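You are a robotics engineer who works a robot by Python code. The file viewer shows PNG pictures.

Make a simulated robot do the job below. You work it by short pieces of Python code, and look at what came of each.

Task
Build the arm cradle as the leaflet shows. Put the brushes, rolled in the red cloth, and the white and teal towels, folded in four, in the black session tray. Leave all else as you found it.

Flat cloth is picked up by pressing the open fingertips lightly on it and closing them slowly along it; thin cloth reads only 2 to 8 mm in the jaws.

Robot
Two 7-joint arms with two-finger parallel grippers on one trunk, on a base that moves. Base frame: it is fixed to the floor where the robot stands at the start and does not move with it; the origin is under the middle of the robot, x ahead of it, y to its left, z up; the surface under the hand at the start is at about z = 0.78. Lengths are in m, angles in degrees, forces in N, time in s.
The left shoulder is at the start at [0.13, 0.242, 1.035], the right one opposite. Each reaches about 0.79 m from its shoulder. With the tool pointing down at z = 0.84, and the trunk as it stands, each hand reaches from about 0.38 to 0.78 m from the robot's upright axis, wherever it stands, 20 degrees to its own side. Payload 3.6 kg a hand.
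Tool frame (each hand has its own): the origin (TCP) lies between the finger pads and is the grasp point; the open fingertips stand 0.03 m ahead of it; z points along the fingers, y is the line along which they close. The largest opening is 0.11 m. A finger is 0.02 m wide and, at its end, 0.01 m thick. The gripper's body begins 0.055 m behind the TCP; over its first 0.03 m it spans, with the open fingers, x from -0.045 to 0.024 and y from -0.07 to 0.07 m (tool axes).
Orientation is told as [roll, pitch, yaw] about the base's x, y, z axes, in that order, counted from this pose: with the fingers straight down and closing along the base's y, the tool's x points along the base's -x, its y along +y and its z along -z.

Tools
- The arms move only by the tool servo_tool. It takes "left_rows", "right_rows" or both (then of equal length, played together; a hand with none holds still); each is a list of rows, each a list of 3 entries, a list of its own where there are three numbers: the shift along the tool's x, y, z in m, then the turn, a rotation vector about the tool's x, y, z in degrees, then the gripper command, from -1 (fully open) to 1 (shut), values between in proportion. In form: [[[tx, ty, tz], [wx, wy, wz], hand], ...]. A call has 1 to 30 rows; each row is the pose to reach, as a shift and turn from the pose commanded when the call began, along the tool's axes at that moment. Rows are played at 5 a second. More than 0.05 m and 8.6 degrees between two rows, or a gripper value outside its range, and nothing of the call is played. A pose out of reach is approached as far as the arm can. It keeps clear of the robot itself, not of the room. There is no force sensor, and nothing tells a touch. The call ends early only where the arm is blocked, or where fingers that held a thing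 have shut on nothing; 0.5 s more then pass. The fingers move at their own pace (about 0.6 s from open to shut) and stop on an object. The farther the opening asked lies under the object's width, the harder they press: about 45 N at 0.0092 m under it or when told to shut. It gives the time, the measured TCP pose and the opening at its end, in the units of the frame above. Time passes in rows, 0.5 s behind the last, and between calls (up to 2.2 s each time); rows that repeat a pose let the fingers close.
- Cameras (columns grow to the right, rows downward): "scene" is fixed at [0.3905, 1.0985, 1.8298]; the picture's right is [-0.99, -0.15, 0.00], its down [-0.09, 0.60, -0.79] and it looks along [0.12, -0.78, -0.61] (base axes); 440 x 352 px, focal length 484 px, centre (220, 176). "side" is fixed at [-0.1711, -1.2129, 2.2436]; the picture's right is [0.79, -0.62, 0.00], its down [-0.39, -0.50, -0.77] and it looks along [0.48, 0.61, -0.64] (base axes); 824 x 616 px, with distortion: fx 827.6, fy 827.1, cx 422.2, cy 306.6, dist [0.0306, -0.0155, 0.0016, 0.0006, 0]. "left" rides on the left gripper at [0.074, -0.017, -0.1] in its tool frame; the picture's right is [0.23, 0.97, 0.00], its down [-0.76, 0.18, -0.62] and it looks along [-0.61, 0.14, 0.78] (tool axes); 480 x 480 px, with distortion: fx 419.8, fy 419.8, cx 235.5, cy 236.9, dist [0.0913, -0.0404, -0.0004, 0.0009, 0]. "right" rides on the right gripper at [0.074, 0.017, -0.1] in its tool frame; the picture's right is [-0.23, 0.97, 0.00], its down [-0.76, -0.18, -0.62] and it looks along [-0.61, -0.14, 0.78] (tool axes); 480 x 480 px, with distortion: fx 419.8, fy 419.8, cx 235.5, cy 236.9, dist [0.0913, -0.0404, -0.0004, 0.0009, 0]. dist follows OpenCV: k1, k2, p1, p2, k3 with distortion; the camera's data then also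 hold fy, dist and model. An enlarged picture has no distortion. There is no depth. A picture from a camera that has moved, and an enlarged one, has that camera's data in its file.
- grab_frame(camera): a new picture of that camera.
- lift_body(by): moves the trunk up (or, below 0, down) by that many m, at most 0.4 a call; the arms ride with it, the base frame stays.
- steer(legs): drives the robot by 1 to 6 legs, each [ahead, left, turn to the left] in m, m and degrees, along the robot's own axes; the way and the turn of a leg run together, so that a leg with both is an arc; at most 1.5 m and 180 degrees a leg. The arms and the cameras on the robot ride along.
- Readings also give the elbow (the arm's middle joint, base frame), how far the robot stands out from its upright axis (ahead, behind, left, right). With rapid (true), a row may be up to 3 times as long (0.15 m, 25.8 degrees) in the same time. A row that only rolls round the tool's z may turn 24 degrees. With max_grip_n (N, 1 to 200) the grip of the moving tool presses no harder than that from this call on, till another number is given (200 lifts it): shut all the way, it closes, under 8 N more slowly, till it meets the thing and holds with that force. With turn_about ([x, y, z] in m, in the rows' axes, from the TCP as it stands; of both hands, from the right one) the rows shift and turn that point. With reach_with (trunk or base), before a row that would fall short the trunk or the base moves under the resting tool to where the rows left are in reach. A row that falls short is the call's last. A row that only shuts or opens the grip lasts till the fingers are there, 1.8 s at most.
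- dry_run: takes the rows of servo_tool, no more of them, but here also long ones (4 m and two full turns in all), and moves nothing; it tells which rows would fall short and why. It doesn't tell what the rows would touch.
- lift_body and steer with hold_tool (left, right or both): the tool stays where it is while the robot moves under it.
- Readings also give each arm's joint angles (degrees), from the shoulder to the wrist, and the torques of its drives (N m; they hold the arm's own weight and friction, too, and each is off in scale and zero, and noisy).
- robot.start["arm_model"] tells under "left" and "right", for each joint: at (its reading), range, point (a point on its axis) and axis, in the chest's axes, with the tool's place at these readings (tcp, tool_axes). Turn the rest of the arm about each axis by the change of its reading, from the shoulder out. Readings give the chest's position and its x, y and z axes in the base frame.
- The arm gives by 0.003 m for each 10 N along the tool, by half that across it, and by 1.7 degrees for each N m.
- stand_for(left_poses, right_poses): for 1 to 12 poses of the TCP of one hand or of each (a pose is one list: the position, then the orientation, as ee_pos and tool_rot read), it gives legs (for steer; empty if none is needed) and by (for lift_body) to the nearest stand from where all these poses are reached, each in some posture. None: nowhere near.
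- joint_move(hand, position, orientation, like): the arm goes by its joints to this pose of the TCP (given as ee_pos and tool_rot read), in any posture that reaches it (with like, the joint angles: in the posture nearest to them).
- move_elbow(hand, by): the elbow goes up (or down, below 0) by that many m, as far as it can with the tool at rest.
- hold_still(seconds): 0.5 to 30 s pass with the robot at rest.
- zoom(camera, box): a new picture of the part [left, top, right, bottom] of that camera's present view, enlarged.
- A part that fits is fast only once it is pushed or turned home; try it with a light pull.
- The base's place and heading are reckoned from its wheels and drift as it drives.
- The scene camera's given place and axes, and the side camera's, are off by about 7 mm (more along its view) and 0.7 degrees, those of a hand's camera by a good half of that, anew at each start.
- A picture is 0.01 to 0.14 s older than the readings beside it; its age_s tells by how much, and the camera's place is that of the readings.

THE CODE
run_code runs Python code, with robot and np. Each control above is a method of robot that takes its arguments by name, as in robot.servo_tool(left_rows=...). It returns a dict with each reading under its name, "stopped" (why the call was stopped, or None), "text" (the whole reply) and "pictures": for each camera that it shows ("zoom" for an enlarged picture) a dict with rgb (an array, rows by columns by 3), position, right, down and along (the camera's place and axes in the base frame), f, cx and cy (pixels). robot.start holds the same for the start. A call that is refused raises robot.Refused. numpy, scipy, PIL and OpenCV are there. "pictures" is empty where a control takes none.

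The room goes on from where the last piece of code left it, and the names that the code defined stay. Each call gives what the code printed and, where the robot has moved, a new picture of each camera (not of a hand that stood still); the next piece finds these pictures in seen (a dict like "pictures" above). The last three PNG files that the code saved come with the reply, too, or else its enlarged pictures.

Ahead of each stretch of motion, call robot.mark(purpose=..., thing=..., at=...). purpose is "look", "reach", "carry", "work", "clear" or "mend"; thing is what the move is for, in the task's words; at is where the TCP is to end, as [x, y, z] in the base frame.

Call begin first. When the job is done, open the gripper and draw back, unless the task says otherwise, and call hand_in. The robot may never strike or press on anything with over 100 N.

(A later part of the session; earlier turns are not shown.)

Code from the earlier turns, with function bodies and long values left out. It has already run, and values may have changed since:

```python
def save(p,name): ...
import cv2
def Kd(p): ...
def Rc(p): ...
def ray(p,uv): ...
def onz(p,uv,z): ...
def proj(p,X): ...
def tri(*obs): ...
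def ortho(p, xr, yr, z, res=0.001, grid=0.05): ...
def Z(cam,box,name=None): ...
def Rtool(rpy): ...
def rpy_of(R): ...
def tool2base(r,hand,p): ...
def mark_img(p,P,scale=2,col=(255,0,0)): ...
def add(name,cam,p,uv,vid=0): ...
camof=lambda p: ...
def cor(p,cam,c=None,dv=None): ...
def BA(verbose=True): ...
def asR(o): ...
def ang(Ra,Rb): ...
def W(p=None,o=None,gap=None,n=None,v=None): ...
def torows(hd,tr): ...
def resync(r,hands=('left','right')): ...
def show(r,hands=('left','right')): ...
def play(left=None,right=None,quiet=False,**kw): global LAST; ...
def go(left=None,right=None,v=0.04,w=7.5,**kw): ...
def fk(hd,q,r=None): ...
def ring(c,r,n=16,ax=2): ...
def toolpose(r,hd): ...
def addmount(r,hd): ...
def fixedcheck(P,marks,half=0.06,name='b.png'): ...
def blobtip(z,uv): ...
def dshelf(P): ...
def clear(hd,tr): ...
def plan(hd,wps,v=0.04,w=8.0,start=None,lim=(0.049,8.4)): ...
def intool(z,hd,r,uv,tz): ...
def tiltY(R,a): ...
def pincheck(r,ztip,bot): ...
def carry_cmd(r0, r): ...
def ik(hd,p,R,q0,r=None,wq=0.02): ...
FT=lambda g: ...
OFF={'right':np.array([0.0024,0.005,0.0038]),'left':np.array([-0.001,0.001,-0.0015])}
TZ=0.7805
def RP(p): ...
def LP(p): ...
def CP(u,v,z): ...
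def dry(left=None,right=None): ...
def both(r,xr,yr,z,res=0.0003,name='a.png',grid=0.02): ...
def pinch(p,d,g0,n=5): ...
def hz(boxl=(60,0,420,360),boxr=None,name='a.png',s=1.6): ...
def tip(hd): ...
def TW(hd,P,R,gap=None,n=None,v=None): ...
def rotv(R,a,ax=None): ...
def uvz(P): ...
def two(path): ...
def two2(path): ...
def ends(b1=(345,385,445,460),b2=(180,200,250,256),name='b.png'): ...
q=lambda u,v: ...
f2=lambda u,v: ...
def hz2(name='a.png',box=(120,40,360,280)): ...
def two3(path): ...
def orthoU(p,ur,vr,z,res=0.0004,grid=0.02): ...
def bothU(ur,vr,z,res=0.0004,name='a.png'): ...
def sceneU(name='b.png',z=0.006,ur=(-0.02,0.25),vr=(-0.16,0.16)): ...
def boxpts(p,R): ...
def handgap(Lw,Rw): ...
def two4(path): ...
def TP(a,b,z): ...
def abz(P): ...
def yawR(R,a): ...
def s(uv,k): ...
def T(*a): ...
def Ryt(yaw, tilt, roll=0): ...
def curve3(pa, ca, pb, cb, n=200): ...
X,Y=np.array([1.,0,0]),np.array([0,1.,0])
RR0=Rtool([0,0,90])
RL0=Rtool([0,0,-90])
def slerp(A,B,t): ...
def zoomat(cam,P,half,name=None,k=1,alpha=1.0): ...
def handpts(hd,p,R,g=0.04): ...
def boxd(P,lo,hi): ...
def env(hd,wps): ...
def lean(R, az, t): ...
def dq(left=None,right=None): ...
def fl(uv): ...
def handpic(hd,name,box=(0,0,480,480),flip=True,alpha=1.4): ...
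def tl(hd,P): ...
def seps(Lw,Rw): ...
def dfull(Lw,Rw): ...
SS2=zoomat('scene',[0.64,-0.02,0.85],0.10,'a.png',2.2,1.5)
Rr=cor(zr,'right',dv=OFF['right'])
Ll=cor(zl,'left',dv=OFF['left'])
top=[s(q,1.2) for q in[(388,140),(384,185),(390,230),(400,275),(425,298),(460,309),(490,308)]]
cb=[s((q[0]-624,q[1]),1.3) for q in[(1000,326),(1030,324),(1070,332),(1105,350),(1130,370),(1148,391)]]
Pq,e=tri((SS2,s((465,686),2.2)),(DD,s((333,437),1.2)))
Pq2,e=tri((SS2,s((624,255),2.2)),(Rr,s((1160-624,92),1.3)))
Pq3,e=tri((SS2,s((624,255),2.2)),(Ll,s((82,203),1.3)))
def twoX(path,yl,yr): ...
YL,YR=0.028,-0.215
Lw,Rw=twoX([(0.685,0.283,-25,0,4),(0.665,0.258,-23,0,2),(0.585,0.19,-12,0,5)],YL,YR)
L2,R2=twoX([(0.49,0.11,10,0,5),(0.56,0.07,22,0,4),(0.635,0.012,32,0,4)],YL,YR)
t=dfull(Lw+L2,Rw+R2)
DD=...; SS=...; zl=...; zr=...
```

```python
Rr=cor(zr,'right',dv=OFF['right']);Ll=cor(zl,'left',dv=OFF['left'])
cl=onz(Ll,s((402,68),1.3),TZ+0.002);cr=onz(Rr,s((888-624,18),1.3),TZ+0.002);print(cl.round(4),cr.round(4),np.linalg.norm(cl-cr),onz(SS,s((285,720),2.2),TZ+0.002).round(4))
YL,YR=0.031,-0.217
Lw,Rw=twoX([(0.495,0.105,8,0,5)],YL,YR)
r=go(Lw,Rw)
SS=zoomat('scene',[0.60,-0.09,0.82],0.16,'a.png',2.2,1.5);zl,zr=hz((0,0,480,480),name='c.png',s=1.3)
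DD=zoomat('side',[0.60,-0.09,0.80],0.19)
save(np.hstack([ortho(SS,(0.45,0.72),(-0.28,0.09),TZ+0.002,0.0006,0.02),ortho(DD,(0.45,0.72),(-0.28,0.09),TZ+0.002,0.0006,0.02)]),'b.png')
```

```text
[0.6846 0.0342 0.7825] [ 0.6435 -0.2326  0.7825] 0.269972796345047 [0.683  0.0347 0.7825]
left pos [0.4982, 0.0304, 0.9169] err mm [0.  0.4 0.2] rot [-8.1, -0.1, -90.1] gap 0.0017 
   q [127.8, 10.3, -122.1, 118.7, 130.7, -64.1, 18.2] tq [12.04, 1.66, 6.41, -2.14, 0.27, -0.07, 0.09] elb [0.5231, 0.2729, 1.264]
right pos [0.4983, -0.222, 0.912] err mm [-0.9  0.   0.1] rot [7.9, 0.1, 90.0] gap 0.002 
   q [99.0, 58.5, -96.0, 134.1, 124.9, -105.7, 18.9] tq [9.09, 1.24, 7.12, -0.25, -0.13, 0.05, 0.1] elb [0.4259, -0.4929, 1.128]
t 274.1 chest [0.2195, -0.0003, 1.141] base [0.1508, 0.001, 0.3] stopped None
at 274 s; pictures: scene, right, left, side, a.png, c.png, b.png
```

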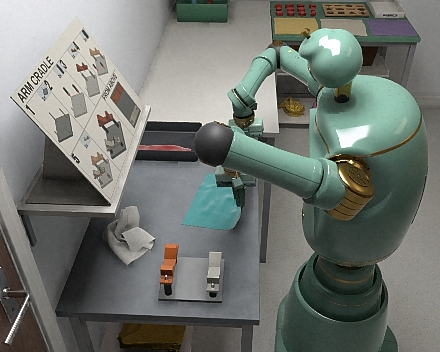

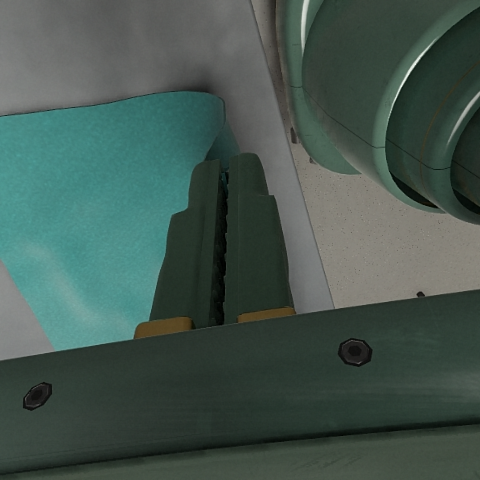

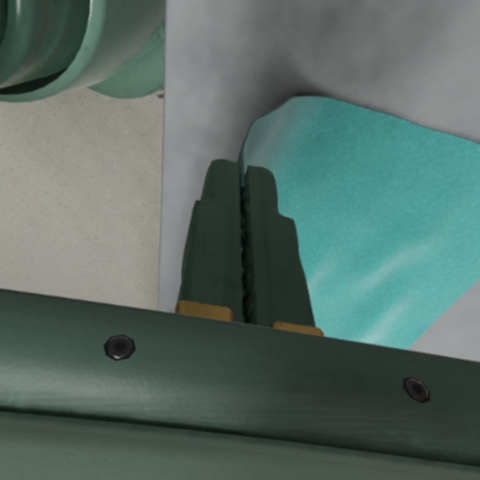

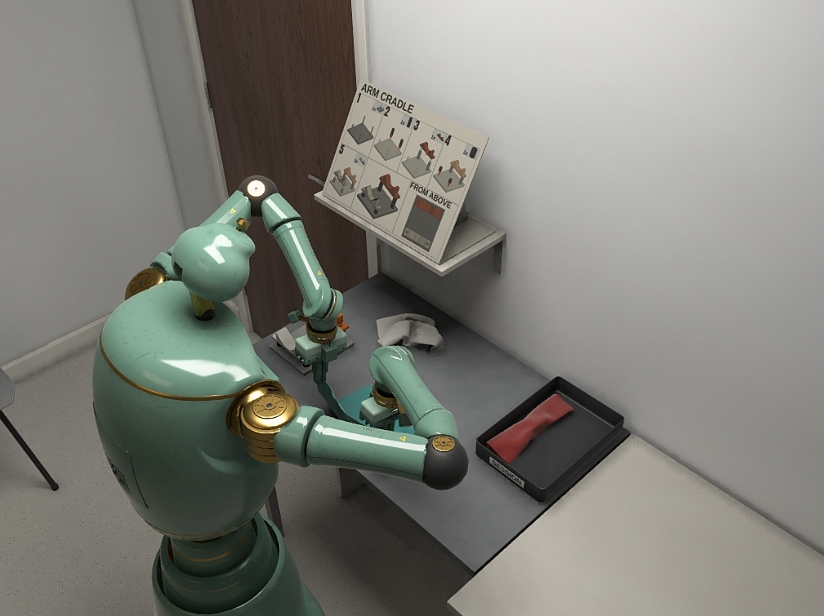

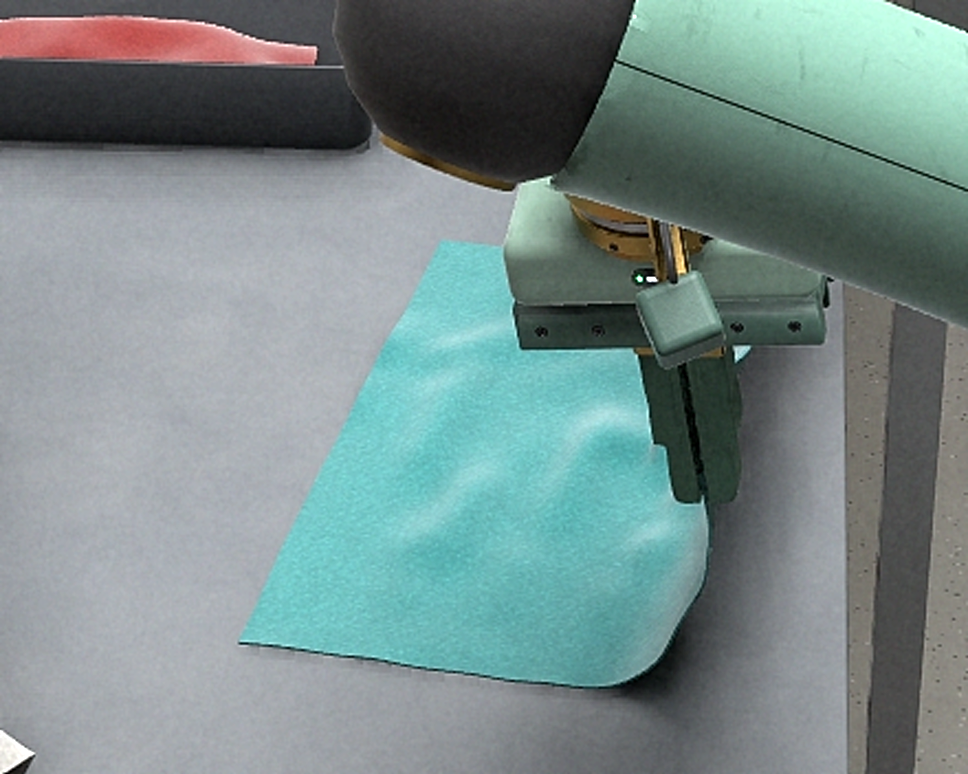

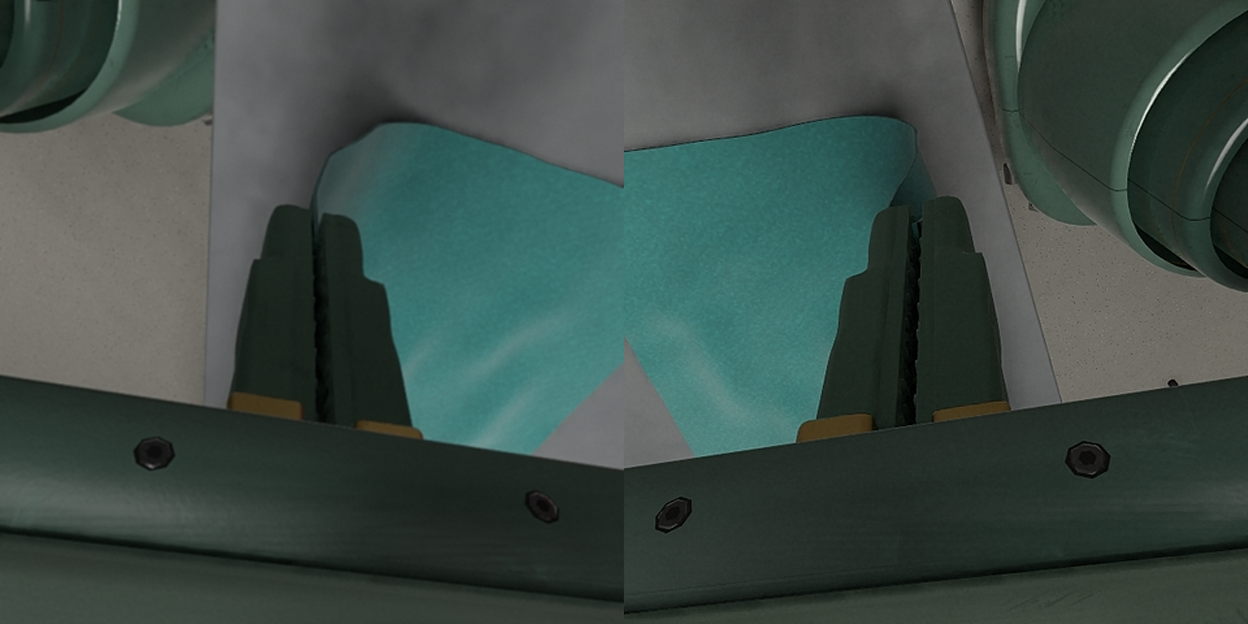

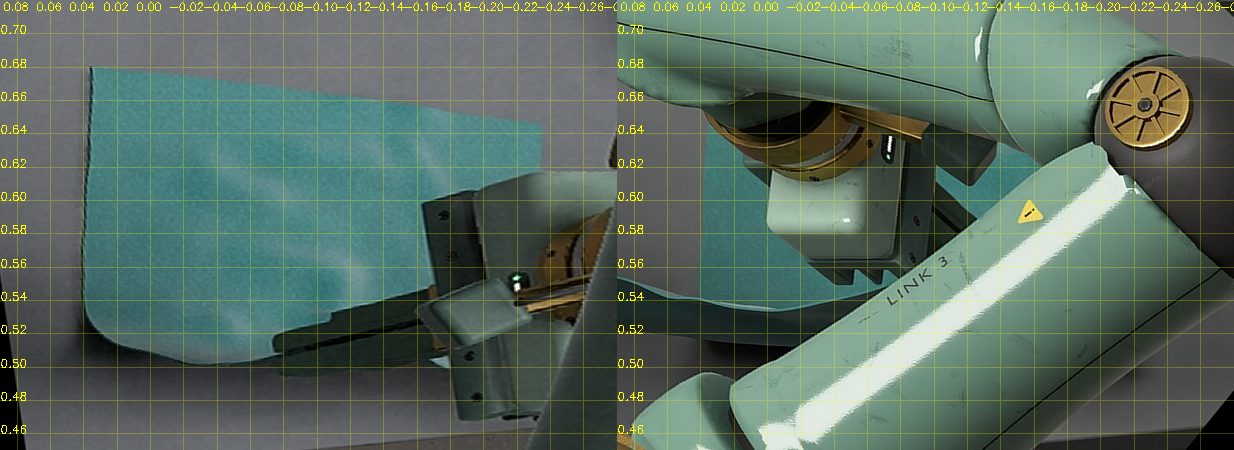

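```python
Lw=[TW('left',[0.467,0.029,TZ+0.104],rotv(RL0,13,Y),0,4)];Rw=[TW('right',[0.494,-0.217,TZ+0.102],rotv(RR0,13,Y),0,4)]
t=dfull(Lw,Rw);print(t)
r=go(Lw,Rw)
def tableview(name='b.png',xr=(0.45,0.72),yr=(-0.28,0.09),z=0.002,res=0.0006):
    c=[np.mean(xr),np.mean(yr),TZ];h=max(xr[1]-xr[0],yr[1]-yr[0])/2
    S_=zoomat('scene',c,h*0.8);D_=zoomat('side',c,h)
    save(cv2.convertScaleAbs(np.hstack([ortho(S_,xr,yr,TZ+z,res,0.02),ortho(D_,xr,yr,TZ+z,res,0.02)]),alpha=1.3),name);return S_,D_
SS,DD=tableview();zl,zr=hz((0,0,480,480),name='c.png',s=1.3)
```

```text
every row is in reach
left pos [0.4729, 0.0274, 0.9156] err mm [ 0.2 -0.6  0.4] rot [-12.8, 0.2, -90.1] gap 0.0017 
   q [126.4, 9.9, -120.9, 119.9, 134.5, -64.6, 18.3] tq [11.51, 1.91, 6.15, -2.08, 0.34, 0.0, 0.08] elb [0.526, 0.2699, 1.2579]
right pos [0.4998, -0.2212, 0.9087] err mm [-0.9  0.8  0.3] rot [13.0, 0.0, 90.0] gap 0.002 
   q [98.8, 56.9, -96.7, 129.9, 129.9, -106.7, 16.6] tq [10.14, 0.86, 7.16, -0.76, 0.07, -0.03, 0.15] elb [0.4329, -0.487, 1.126]
t 275.5 chest [0.2195, -0.0004, 1.141] base [0.1508, 0.001, 0.3] stopped None
at 276 s; pictures: scene, right, left, side, b.png, c.png
```

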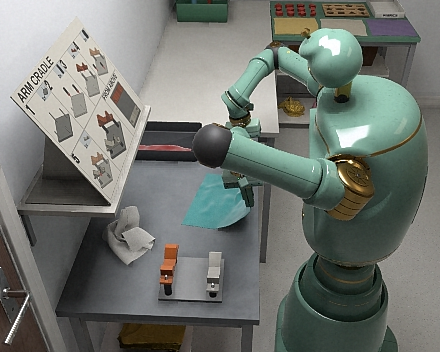

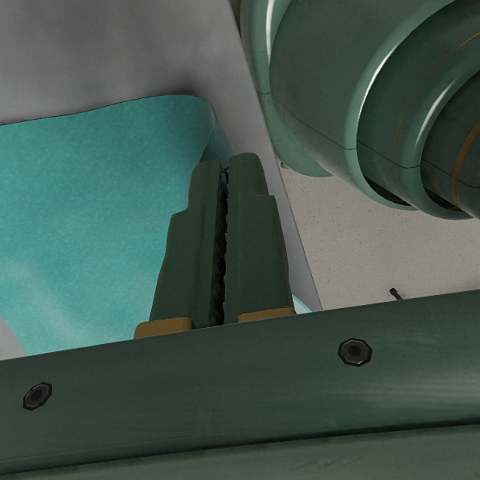

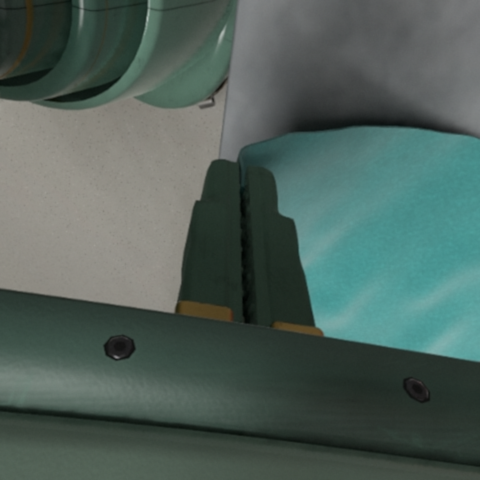

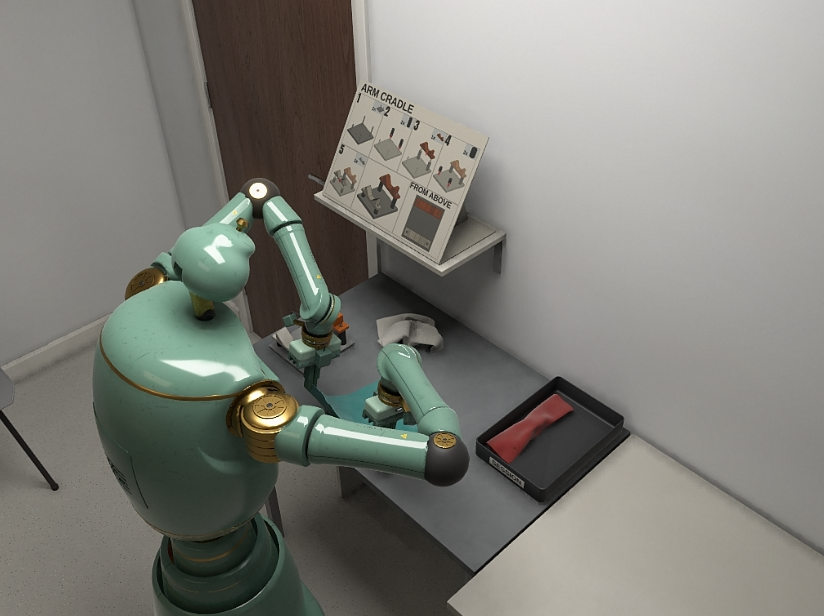

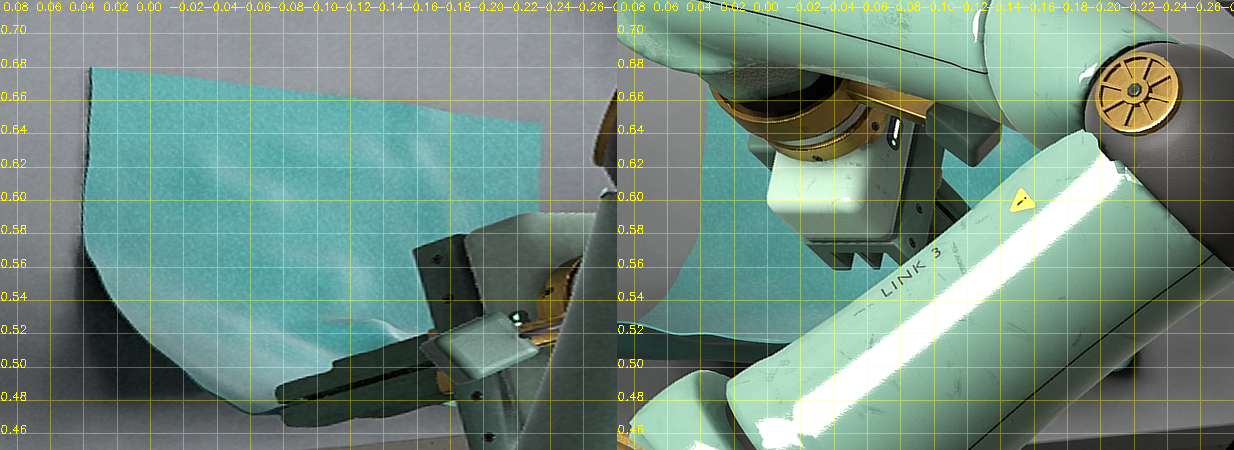

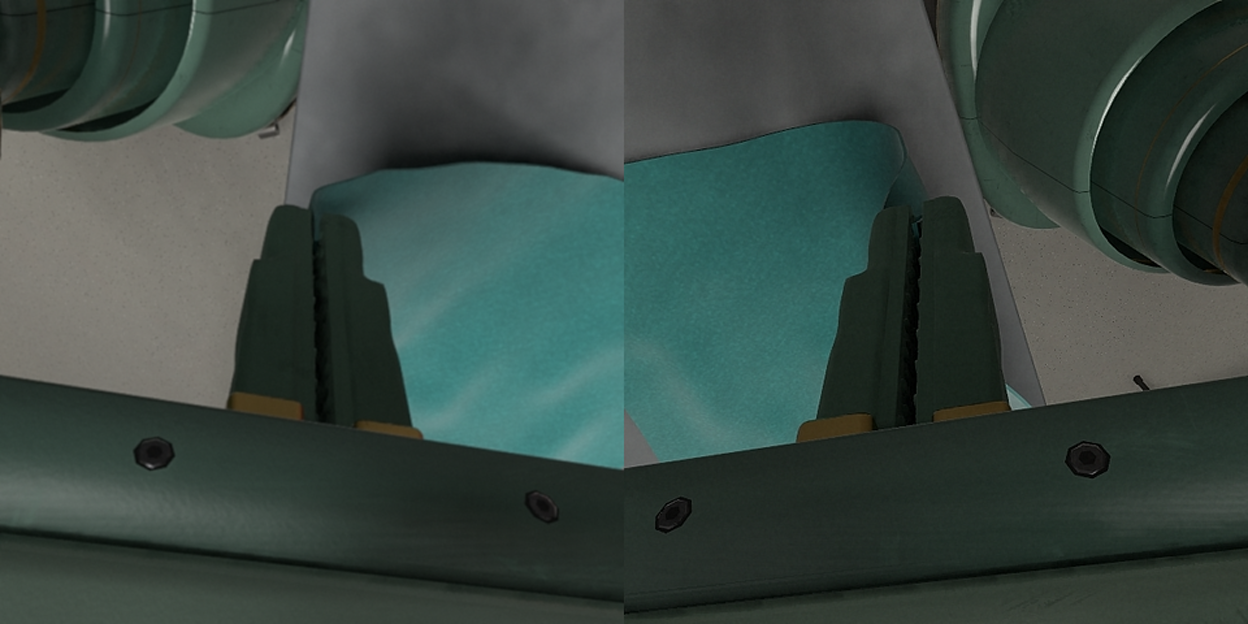

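```python
Lw=[TW('left',[0.440,0.025,TZ+0.100],rotv(RL0,18,Y),0,4)];Rw=[TW('right',[0.492,-0.217,TZ+0.098],rotv(RR0,18,Y),0,4)]
t=dfull(Lw,Rw);print(t,seps(Lw,Rw))
if 'every row' in t:
    r=go(Lw,Rw)
    SS,DD=tableview(xr=(0.43,0.70))
```

```text
every row is in reach [0.247 0.247 0.247 0.248]
left pos [0.4488, 0.0245, 0.9104] err mm [ 0.5  0.5 -0.1] rot [-18.0, -0.1, -90.1] gap 0.0017 
   q [123.8, 9.7, -120.1, 120.8, 137.3, -64.3, 17.8] tq [11.05, 1.56, 6.3, -1.39, 0.41, 0.0, 0.09] elb [0.5321, 0.2692, 1.245]
right pos [0.5001, -0.2213, 0.9037] err mm [-1.2  0.7 -0. ] rot [17.9, 0.0, 89.9] gap 0.002 
   q [98.3, 55.4, -97.7, 126.1, 134.3, -108.0, 14.7] tq [10.44, 0.6, 7.2, -0.52, 0.12, -0.04, 0.14] elb [0.439, -0.482, 1.124]
t 276.8 chest [0.2196, -0.0004, 1.141] base [0.1508, 0.001, 0.3] stopped None
at 277 s; pictures: scene, right, left, side, b.png
```

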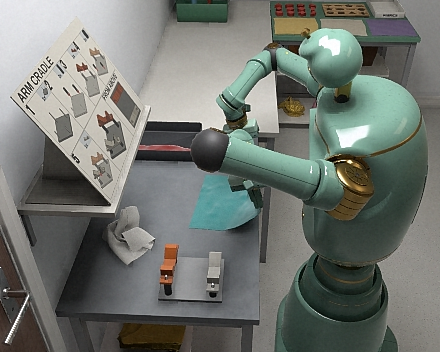

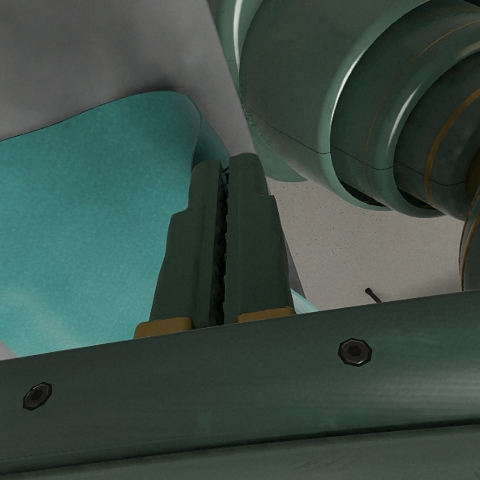

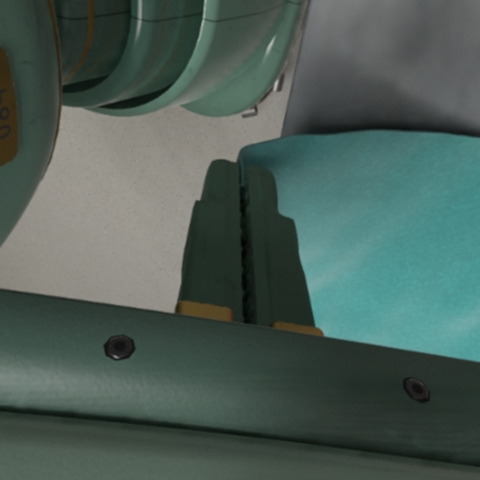

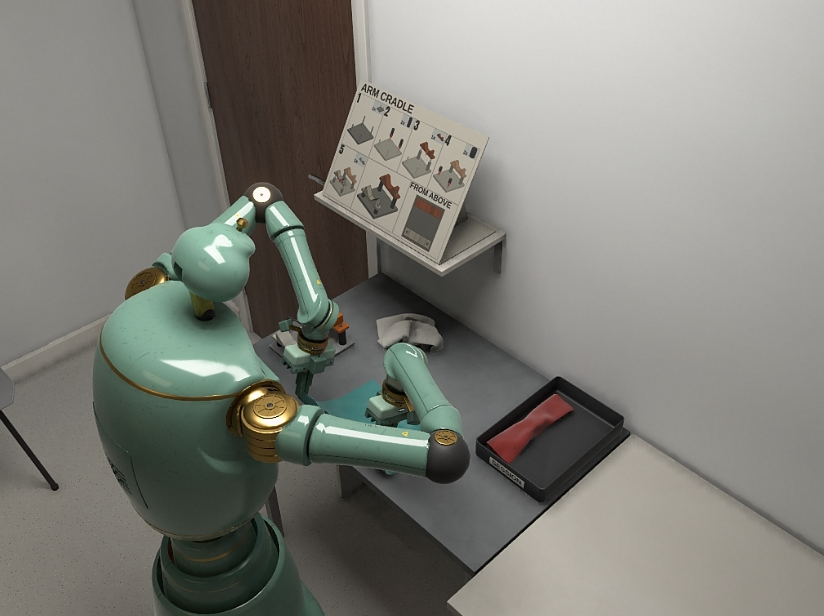

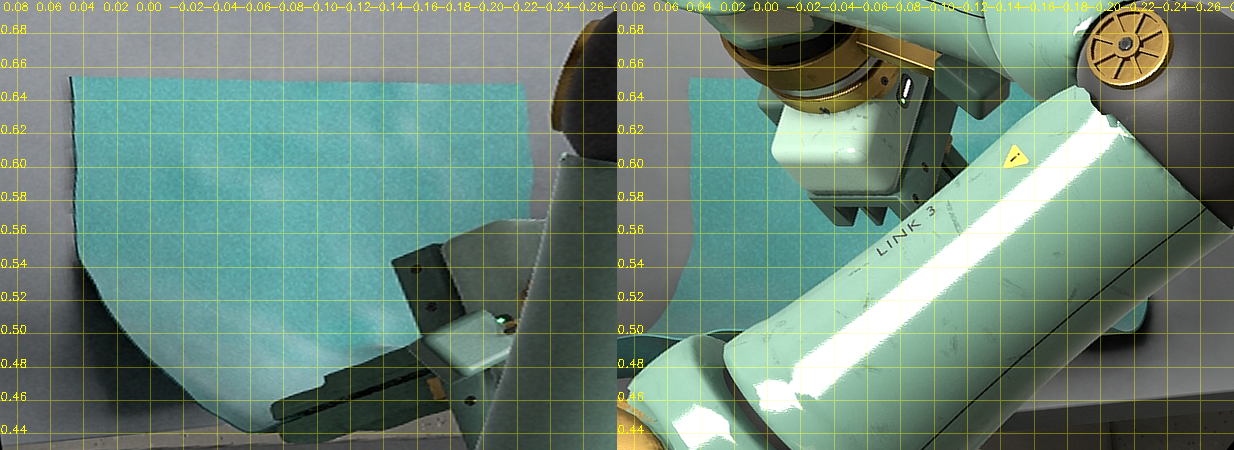

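```python
def two5(path): return [TW('left',[xl,yl,TZ+z],rotv(RL0,a,Y),g,n) for xl,yl,xr,yr,z,a,g,n in path],[TW('right',[xr,yr,TZ+z],rotv(RR0,a,Y),g,n) for xl,yl,xr,yr,z,a,g,n in path]
Lw,Rw=two5([(0.51,0.031,0.515,-0.217,0.09,22,0,3),(0.575,0.034,0.568,-0.216,0.062,28,0,3),(0.625,0.035,0.616,-0.216,0.026,32,0,4)])
t=dfull(Lw,Rw);print(t,seps(Lw,Rw));o=env('left',Lw);o=env('right',Rw)
if 'every row' in t:
    robot.mark(purpose='work',thing='teal towel',at=TW('left',[0.638,0.035,TZ+0.013],rotv(RL0,32,Y))['p'].round(3).tolist())
    r=go(Lw,Rw)
    SS,DD=tableview(xr=(0.47,0.70));zl,zr=hz((0,0,480,480),name='c.png',s=1.3)
    Rr=cor(zr,'right',dv=OFF['right']);Ll=cor(zl,'left',dv=OFF['left'])
    save(cv2.convertScaleAbs(np.hstack([ortho(Ll,(0.52,0.70),(-0.06,0.08),TZ+0.002,0.0003,0.02),ortho(Rr,(0.52,0.70),(-0.26,-0.12),TZ+0.002,0.0003,0.02)]),alpha=1.3),'a.png')
```

```text
every row is in reach [0.247 0.247 0.248 0.249 0.249 0.25  0.25  0.251 0.251 0.251]
left min cradle 0.042 table 0.021 tray 0.282 shelf 0.081
right min cradle 0.331 table 0.021 tray 0.055 shelf 0.131
left pos [0.6401, 0.0341, 0.8332] err mm [ 0.2  0.1 -0.2] rot [-32.0, -0.2, -90.1] gap 0.0017 
   q [91.4, 3.4, -103.7, 53.9, 153.1, -114.7, -3.6] tq [15.85, -0.42, 5.96, -0.58, 0.38, -0.01, 0.12] elb [0.546, 0.2319, 1.0799]
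right pos [0.6314, -0.2207, 0.8285] err mm [-0.5  0.3 -0.1] rot [32.1, 0.1, 90.1] gap 0.002 
   q [89.5, 32.4, -99.1, 73.6, 146.6, -119.7, -8.5] tq [14.73, 1.78, 7.77, -0.6, 0.05, -0.05, 0.17] elb [0.51, -0.3849, 1.0781]
t 279.3 chest [0.2194, -0.0003, 1.1419] base [0.1508, 0.001, 0.3] stopped None
at 279 s; pictures: scene, right, left, side, b.png, c.png, a.png
```

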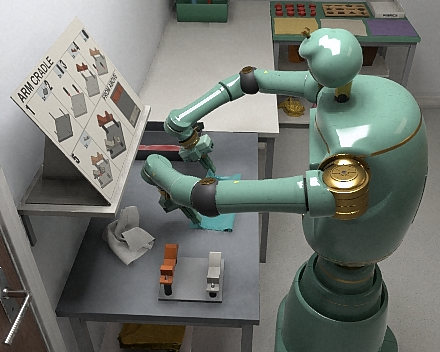

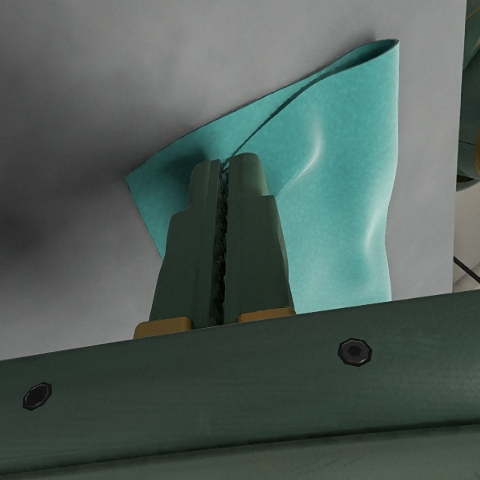

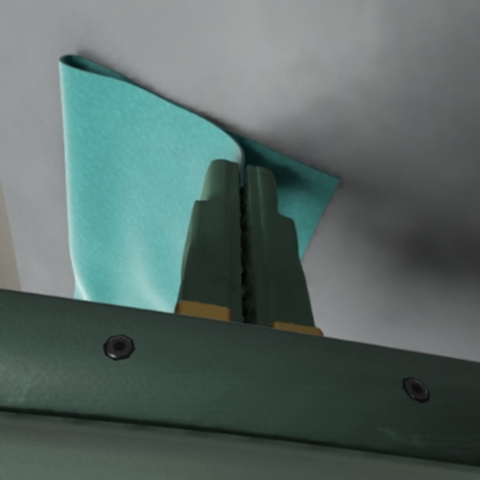

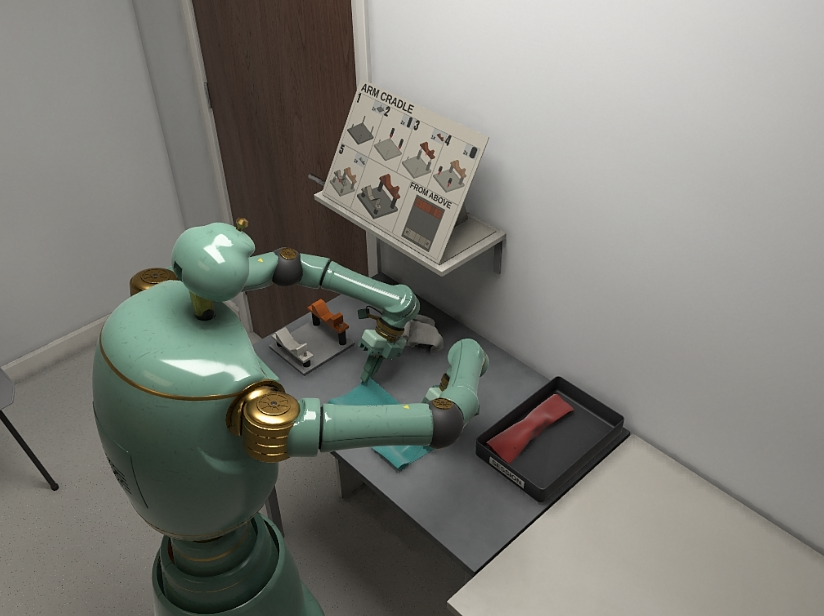

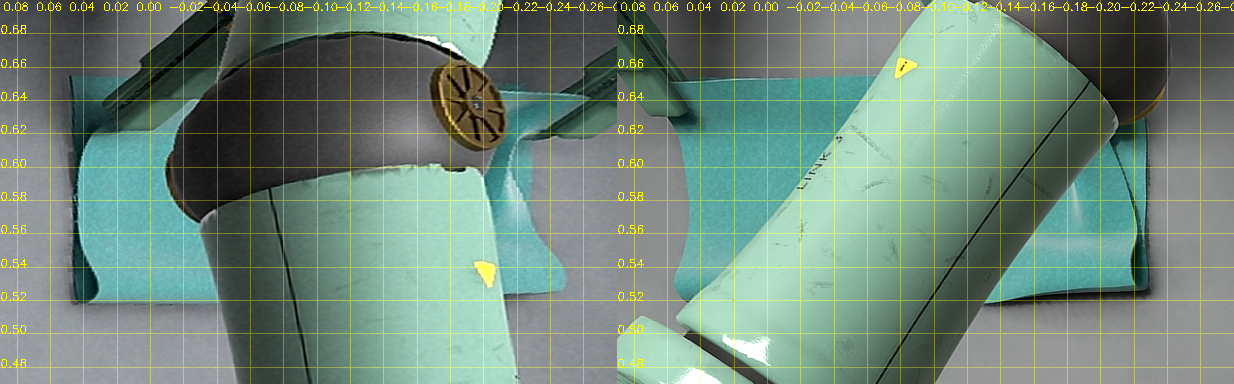

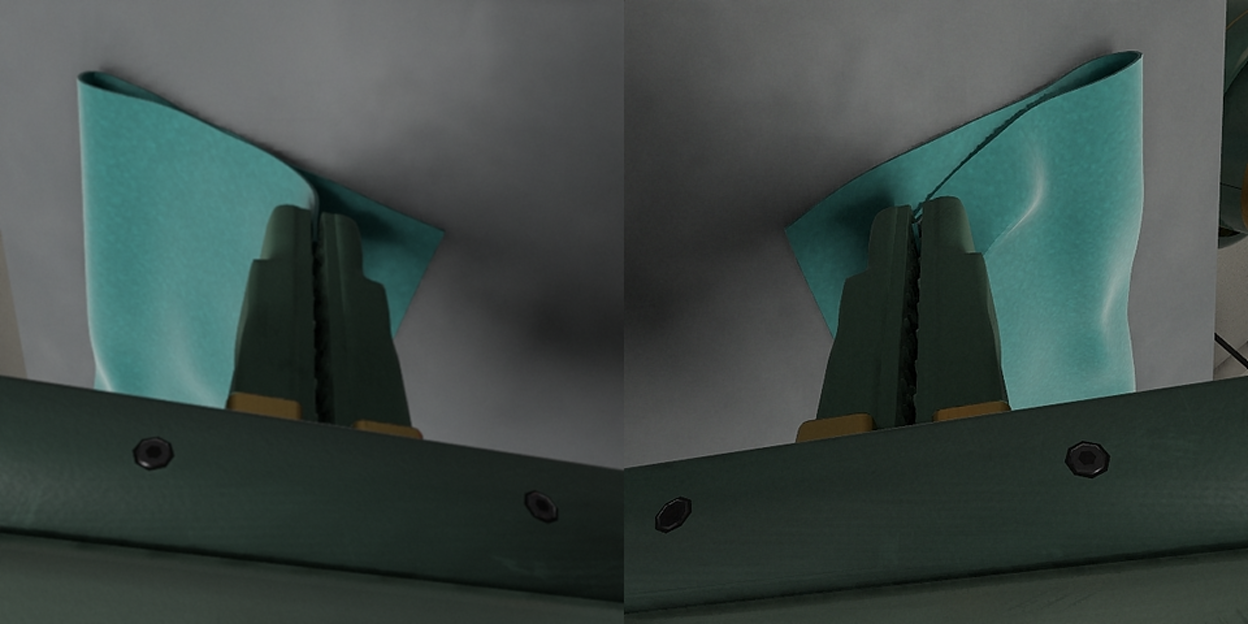

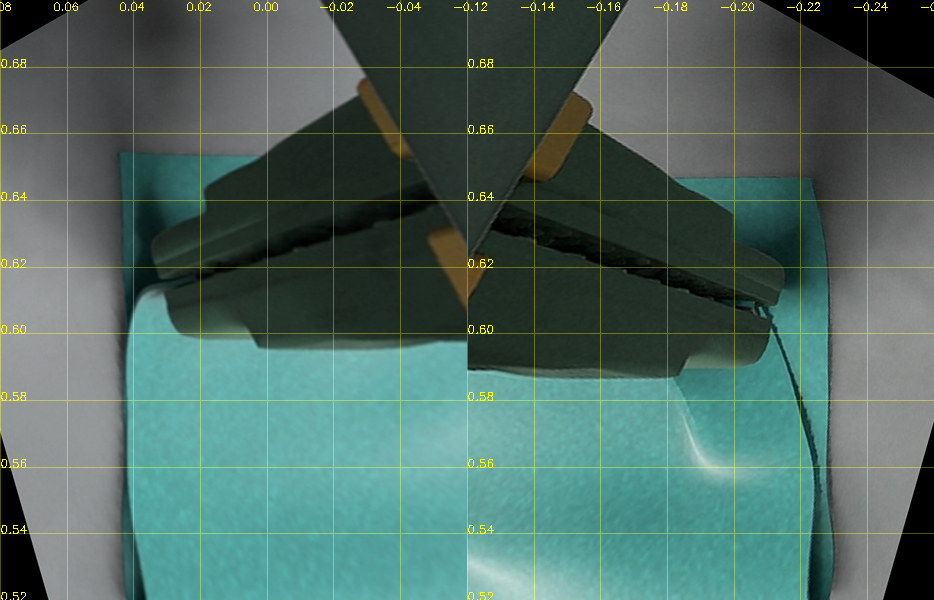

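```python
SS=zoomat('scene',[0.61,-0.20,0.81],0.05,'a.png',2.2,1.5);DD=zoomat('side',[0.59,-0.21,0.80],0.07,'b.png',1.2,1.8);Rr=handpic('right','c.png',(150,100,330,280),flip=False,alpha=1.7)
```

```text
at 279 s; pictures: a.png, b.png, c.png
```

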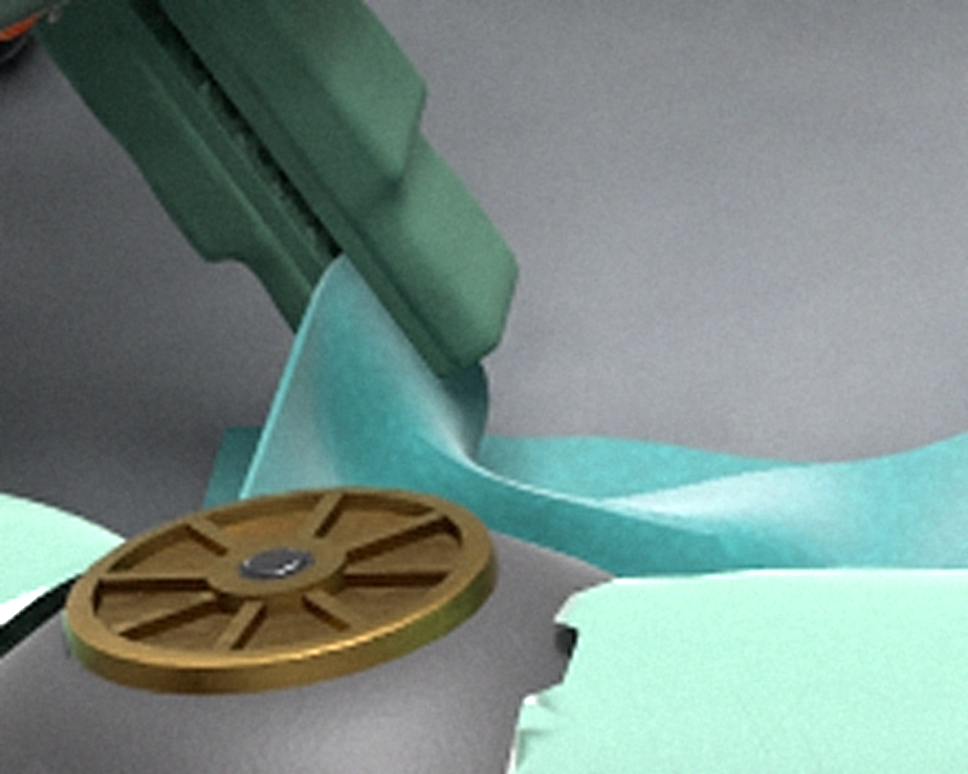

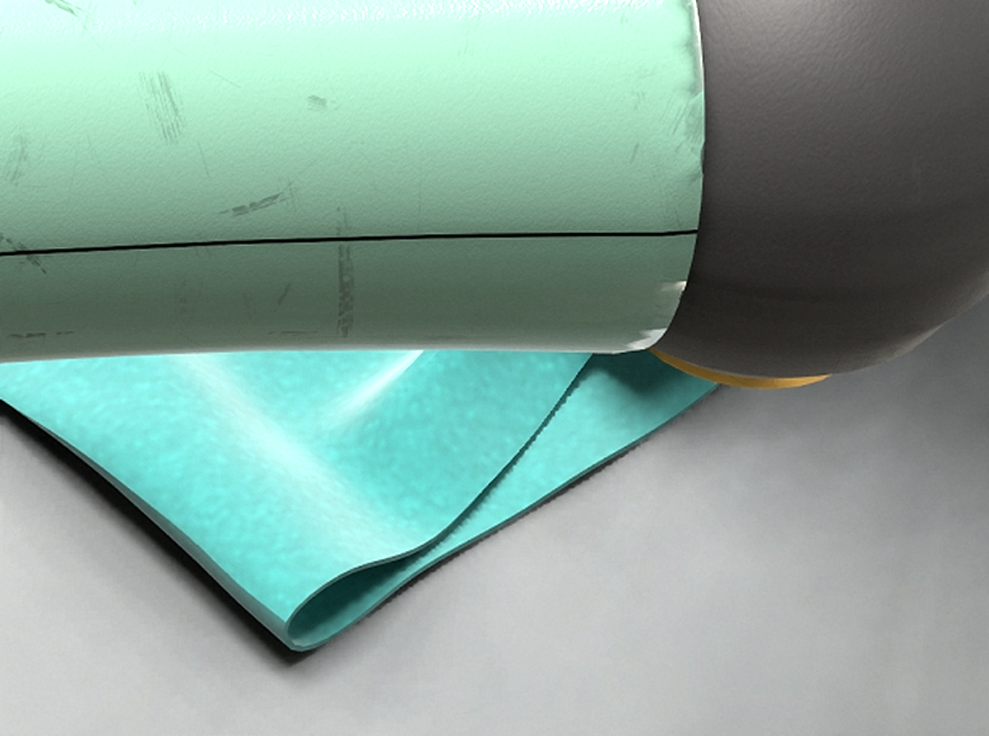

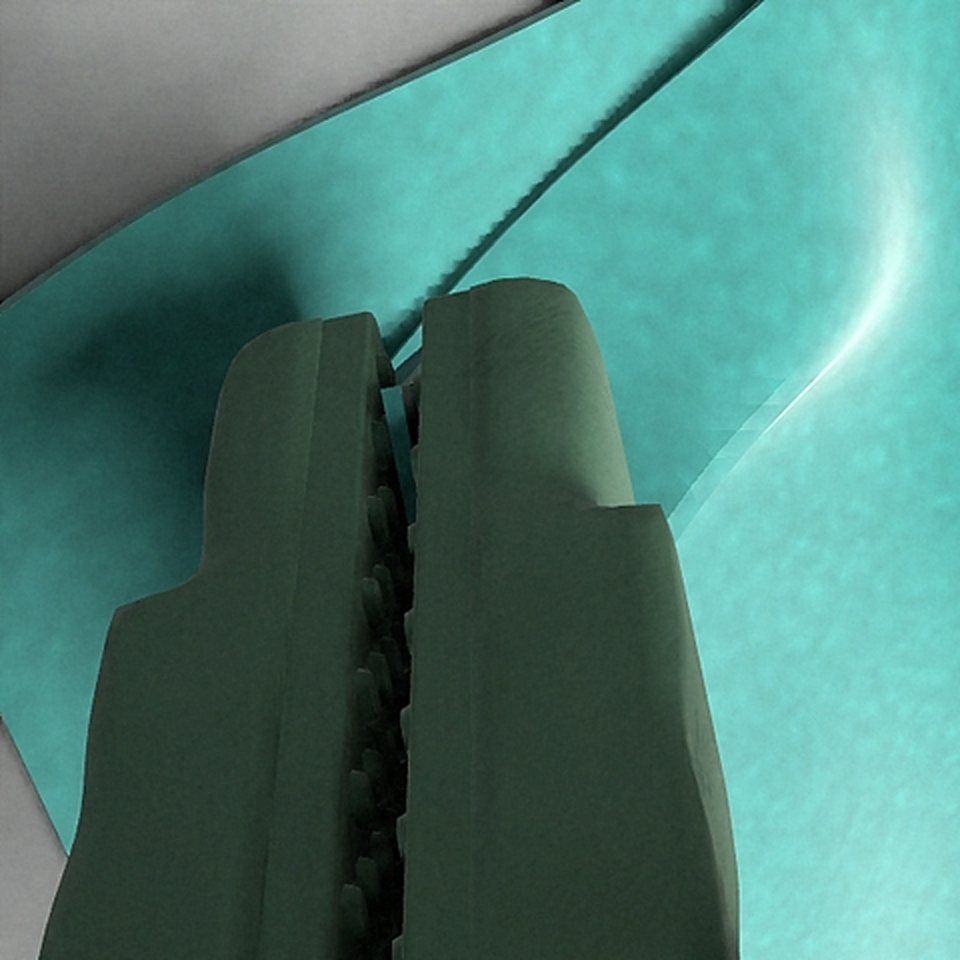

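```python
zr=Z('right',[200,10,420,230]);save(cv2.convertScaleAbs(cv2.resize(zr['rgb'],None,fx=2,fy=2,interpolation=cv2.INTER_CUBIC),alpha=1.4),'a.png');Rr=cor(zr,'right',dv=OFF['right'])
SS=zoomat('scene',[0.59,0.03,0.80],0.065,'b.png',2.2,1.5)
zl=Z('left',[40,20,280,260]);save(cv2.convertScaleAbs(cv2.resize(zl['rgb'],None,fx=2,fy=2,interpolation=cv2.INTER_CUBIC),alpha=1.4),'c.png');Ll=cor(zl,'left',dv=OFF['left'])
```

```text
at 279 s; pictures: a.png, b.png, c.png
```

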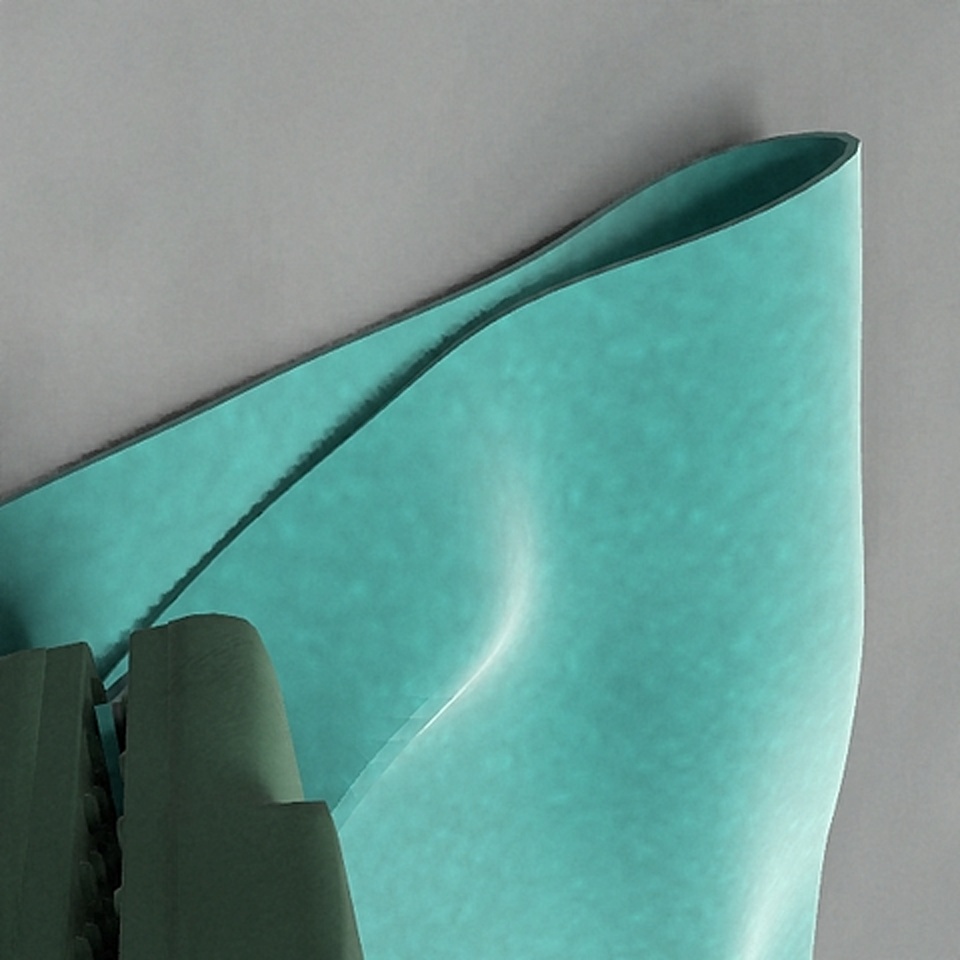

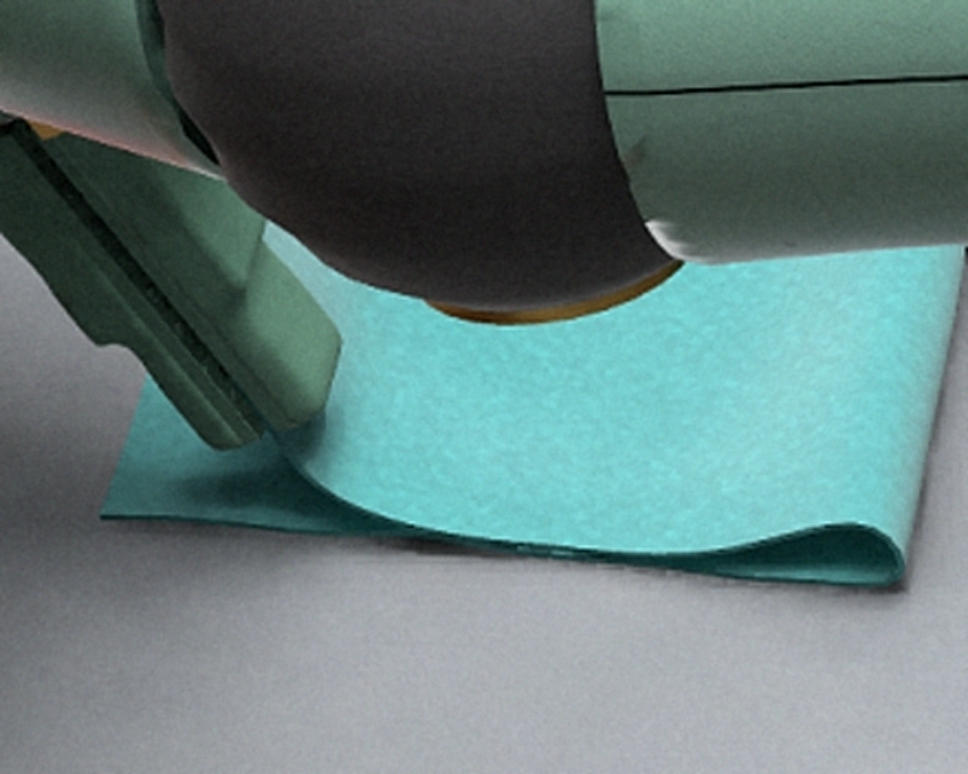

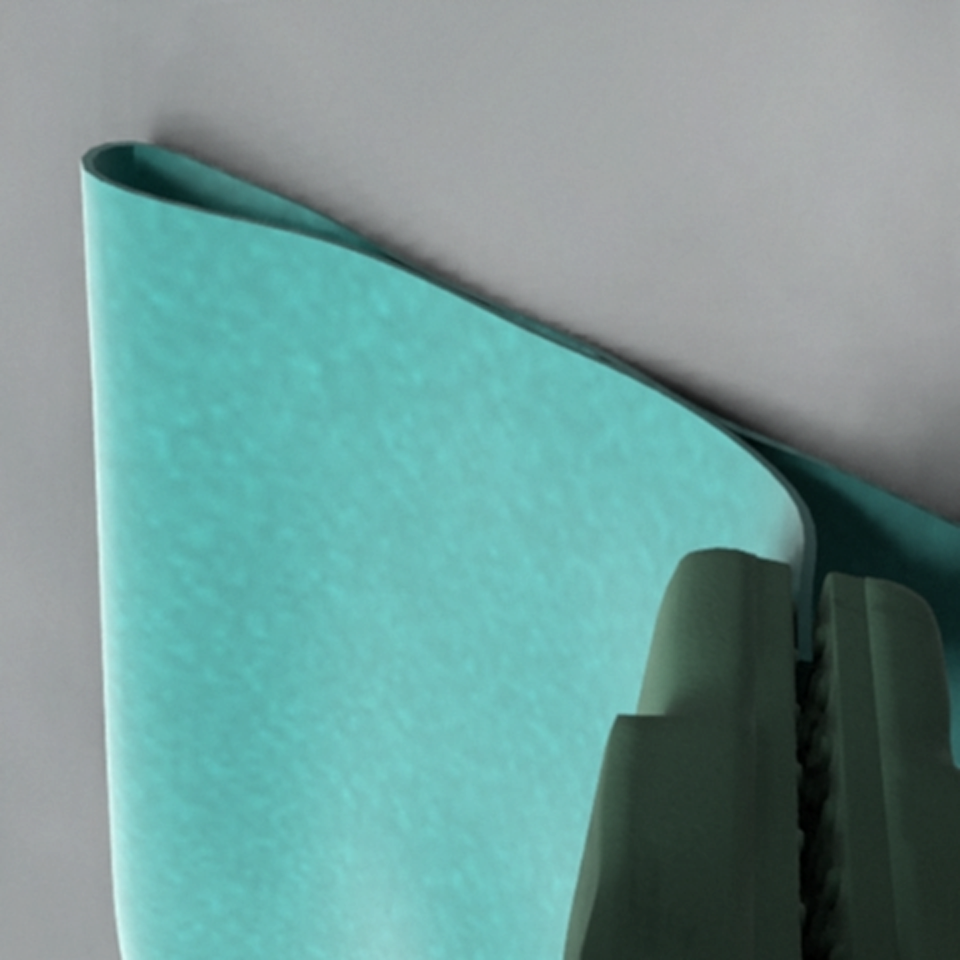

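```python
Lw=[TW('left',[0.612,0.034,TZ+0.040],rotv(RL0,32,Y),0,3),TW('left',[0.624,0.035,TZ+0.028],rotv(RL0,33,Y),0,3),TW('left',[0.634,0.036,TZ+0.014],rotv(RL0,34,Y),0,2)]
Rw=[TW('right',[0.556,-0.211,TZ+0.068],rotv(RR0,32,Y),0,3),TW('right',[0.586,-0.213,TZ+0.036],rotv(RR0,33,Y),0,3),TW('right',[0.602,-0.214,TZ+0.016],rotv(RR0,34,Y),0,2)]
t=dfull(Lw,Rw);print(t,seps(Lw,Rw))
if 'every row' in t:
    r=go(Lw,Rw)
    SS,DD=tableview(xr=(0.47,0.70));zl,zr=hz((0,0,480,480),name='c.png',s=1.3)
    Rr=cor(zr,'right',dv=OFF['right']);Ll=cor(zl,'left',dv=OFF['left'])
    save(cv2.convertScaleAbs(np.hstack([ortho(Ll,(0.50,0.68),(-0.06,0.08),TZ+0.004,0.0003,0.02),ortho(Rr,(0.50,0.68),(-0.26,-0.12),TZ+0.004,0.0003,0.02)]),alpha=1.3),'a.png')
```

```text
every row is in reach [0.25  0.251 0.253 0.252 0.251 0.251 0.251 0.252]
left pos [0.6498, 0.0352, 0.8207] err mm [ 0.   0.2 -0.2] rot [-33.7, -0.1, -90.0] gap 0.0017 
   q [86.4, 0.2, -96.3, 44.2, 150.7, -123.3, -2.8] tq [15.84, -0.87, 5.49, -0.53, 0.28, 0.0, 0.11] elb [0.54, 0.2139, 1.0561]
right pos [0.6178, -0.2184, 0.8187] err mm [-1.   0.6  0.6] rot [33.9, 0.3, 90.1] gap 0.002 
   q [88.4, 32.8, -99.7, 75.1, 147.0, -119.3, -7.6] tq [14.59, 1.82, 7.58, -0.37, 0.05, 0.01, 0.17] elb [0.5091, -0.3871, 1.072]
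t 281.4 chest [0.2197, -0.0002, 1.141] base [0.1508, 0.001, 0.3] stopped None
at 281 s; pictures: scene, right, left, side, b.png, c.png, a.png
```

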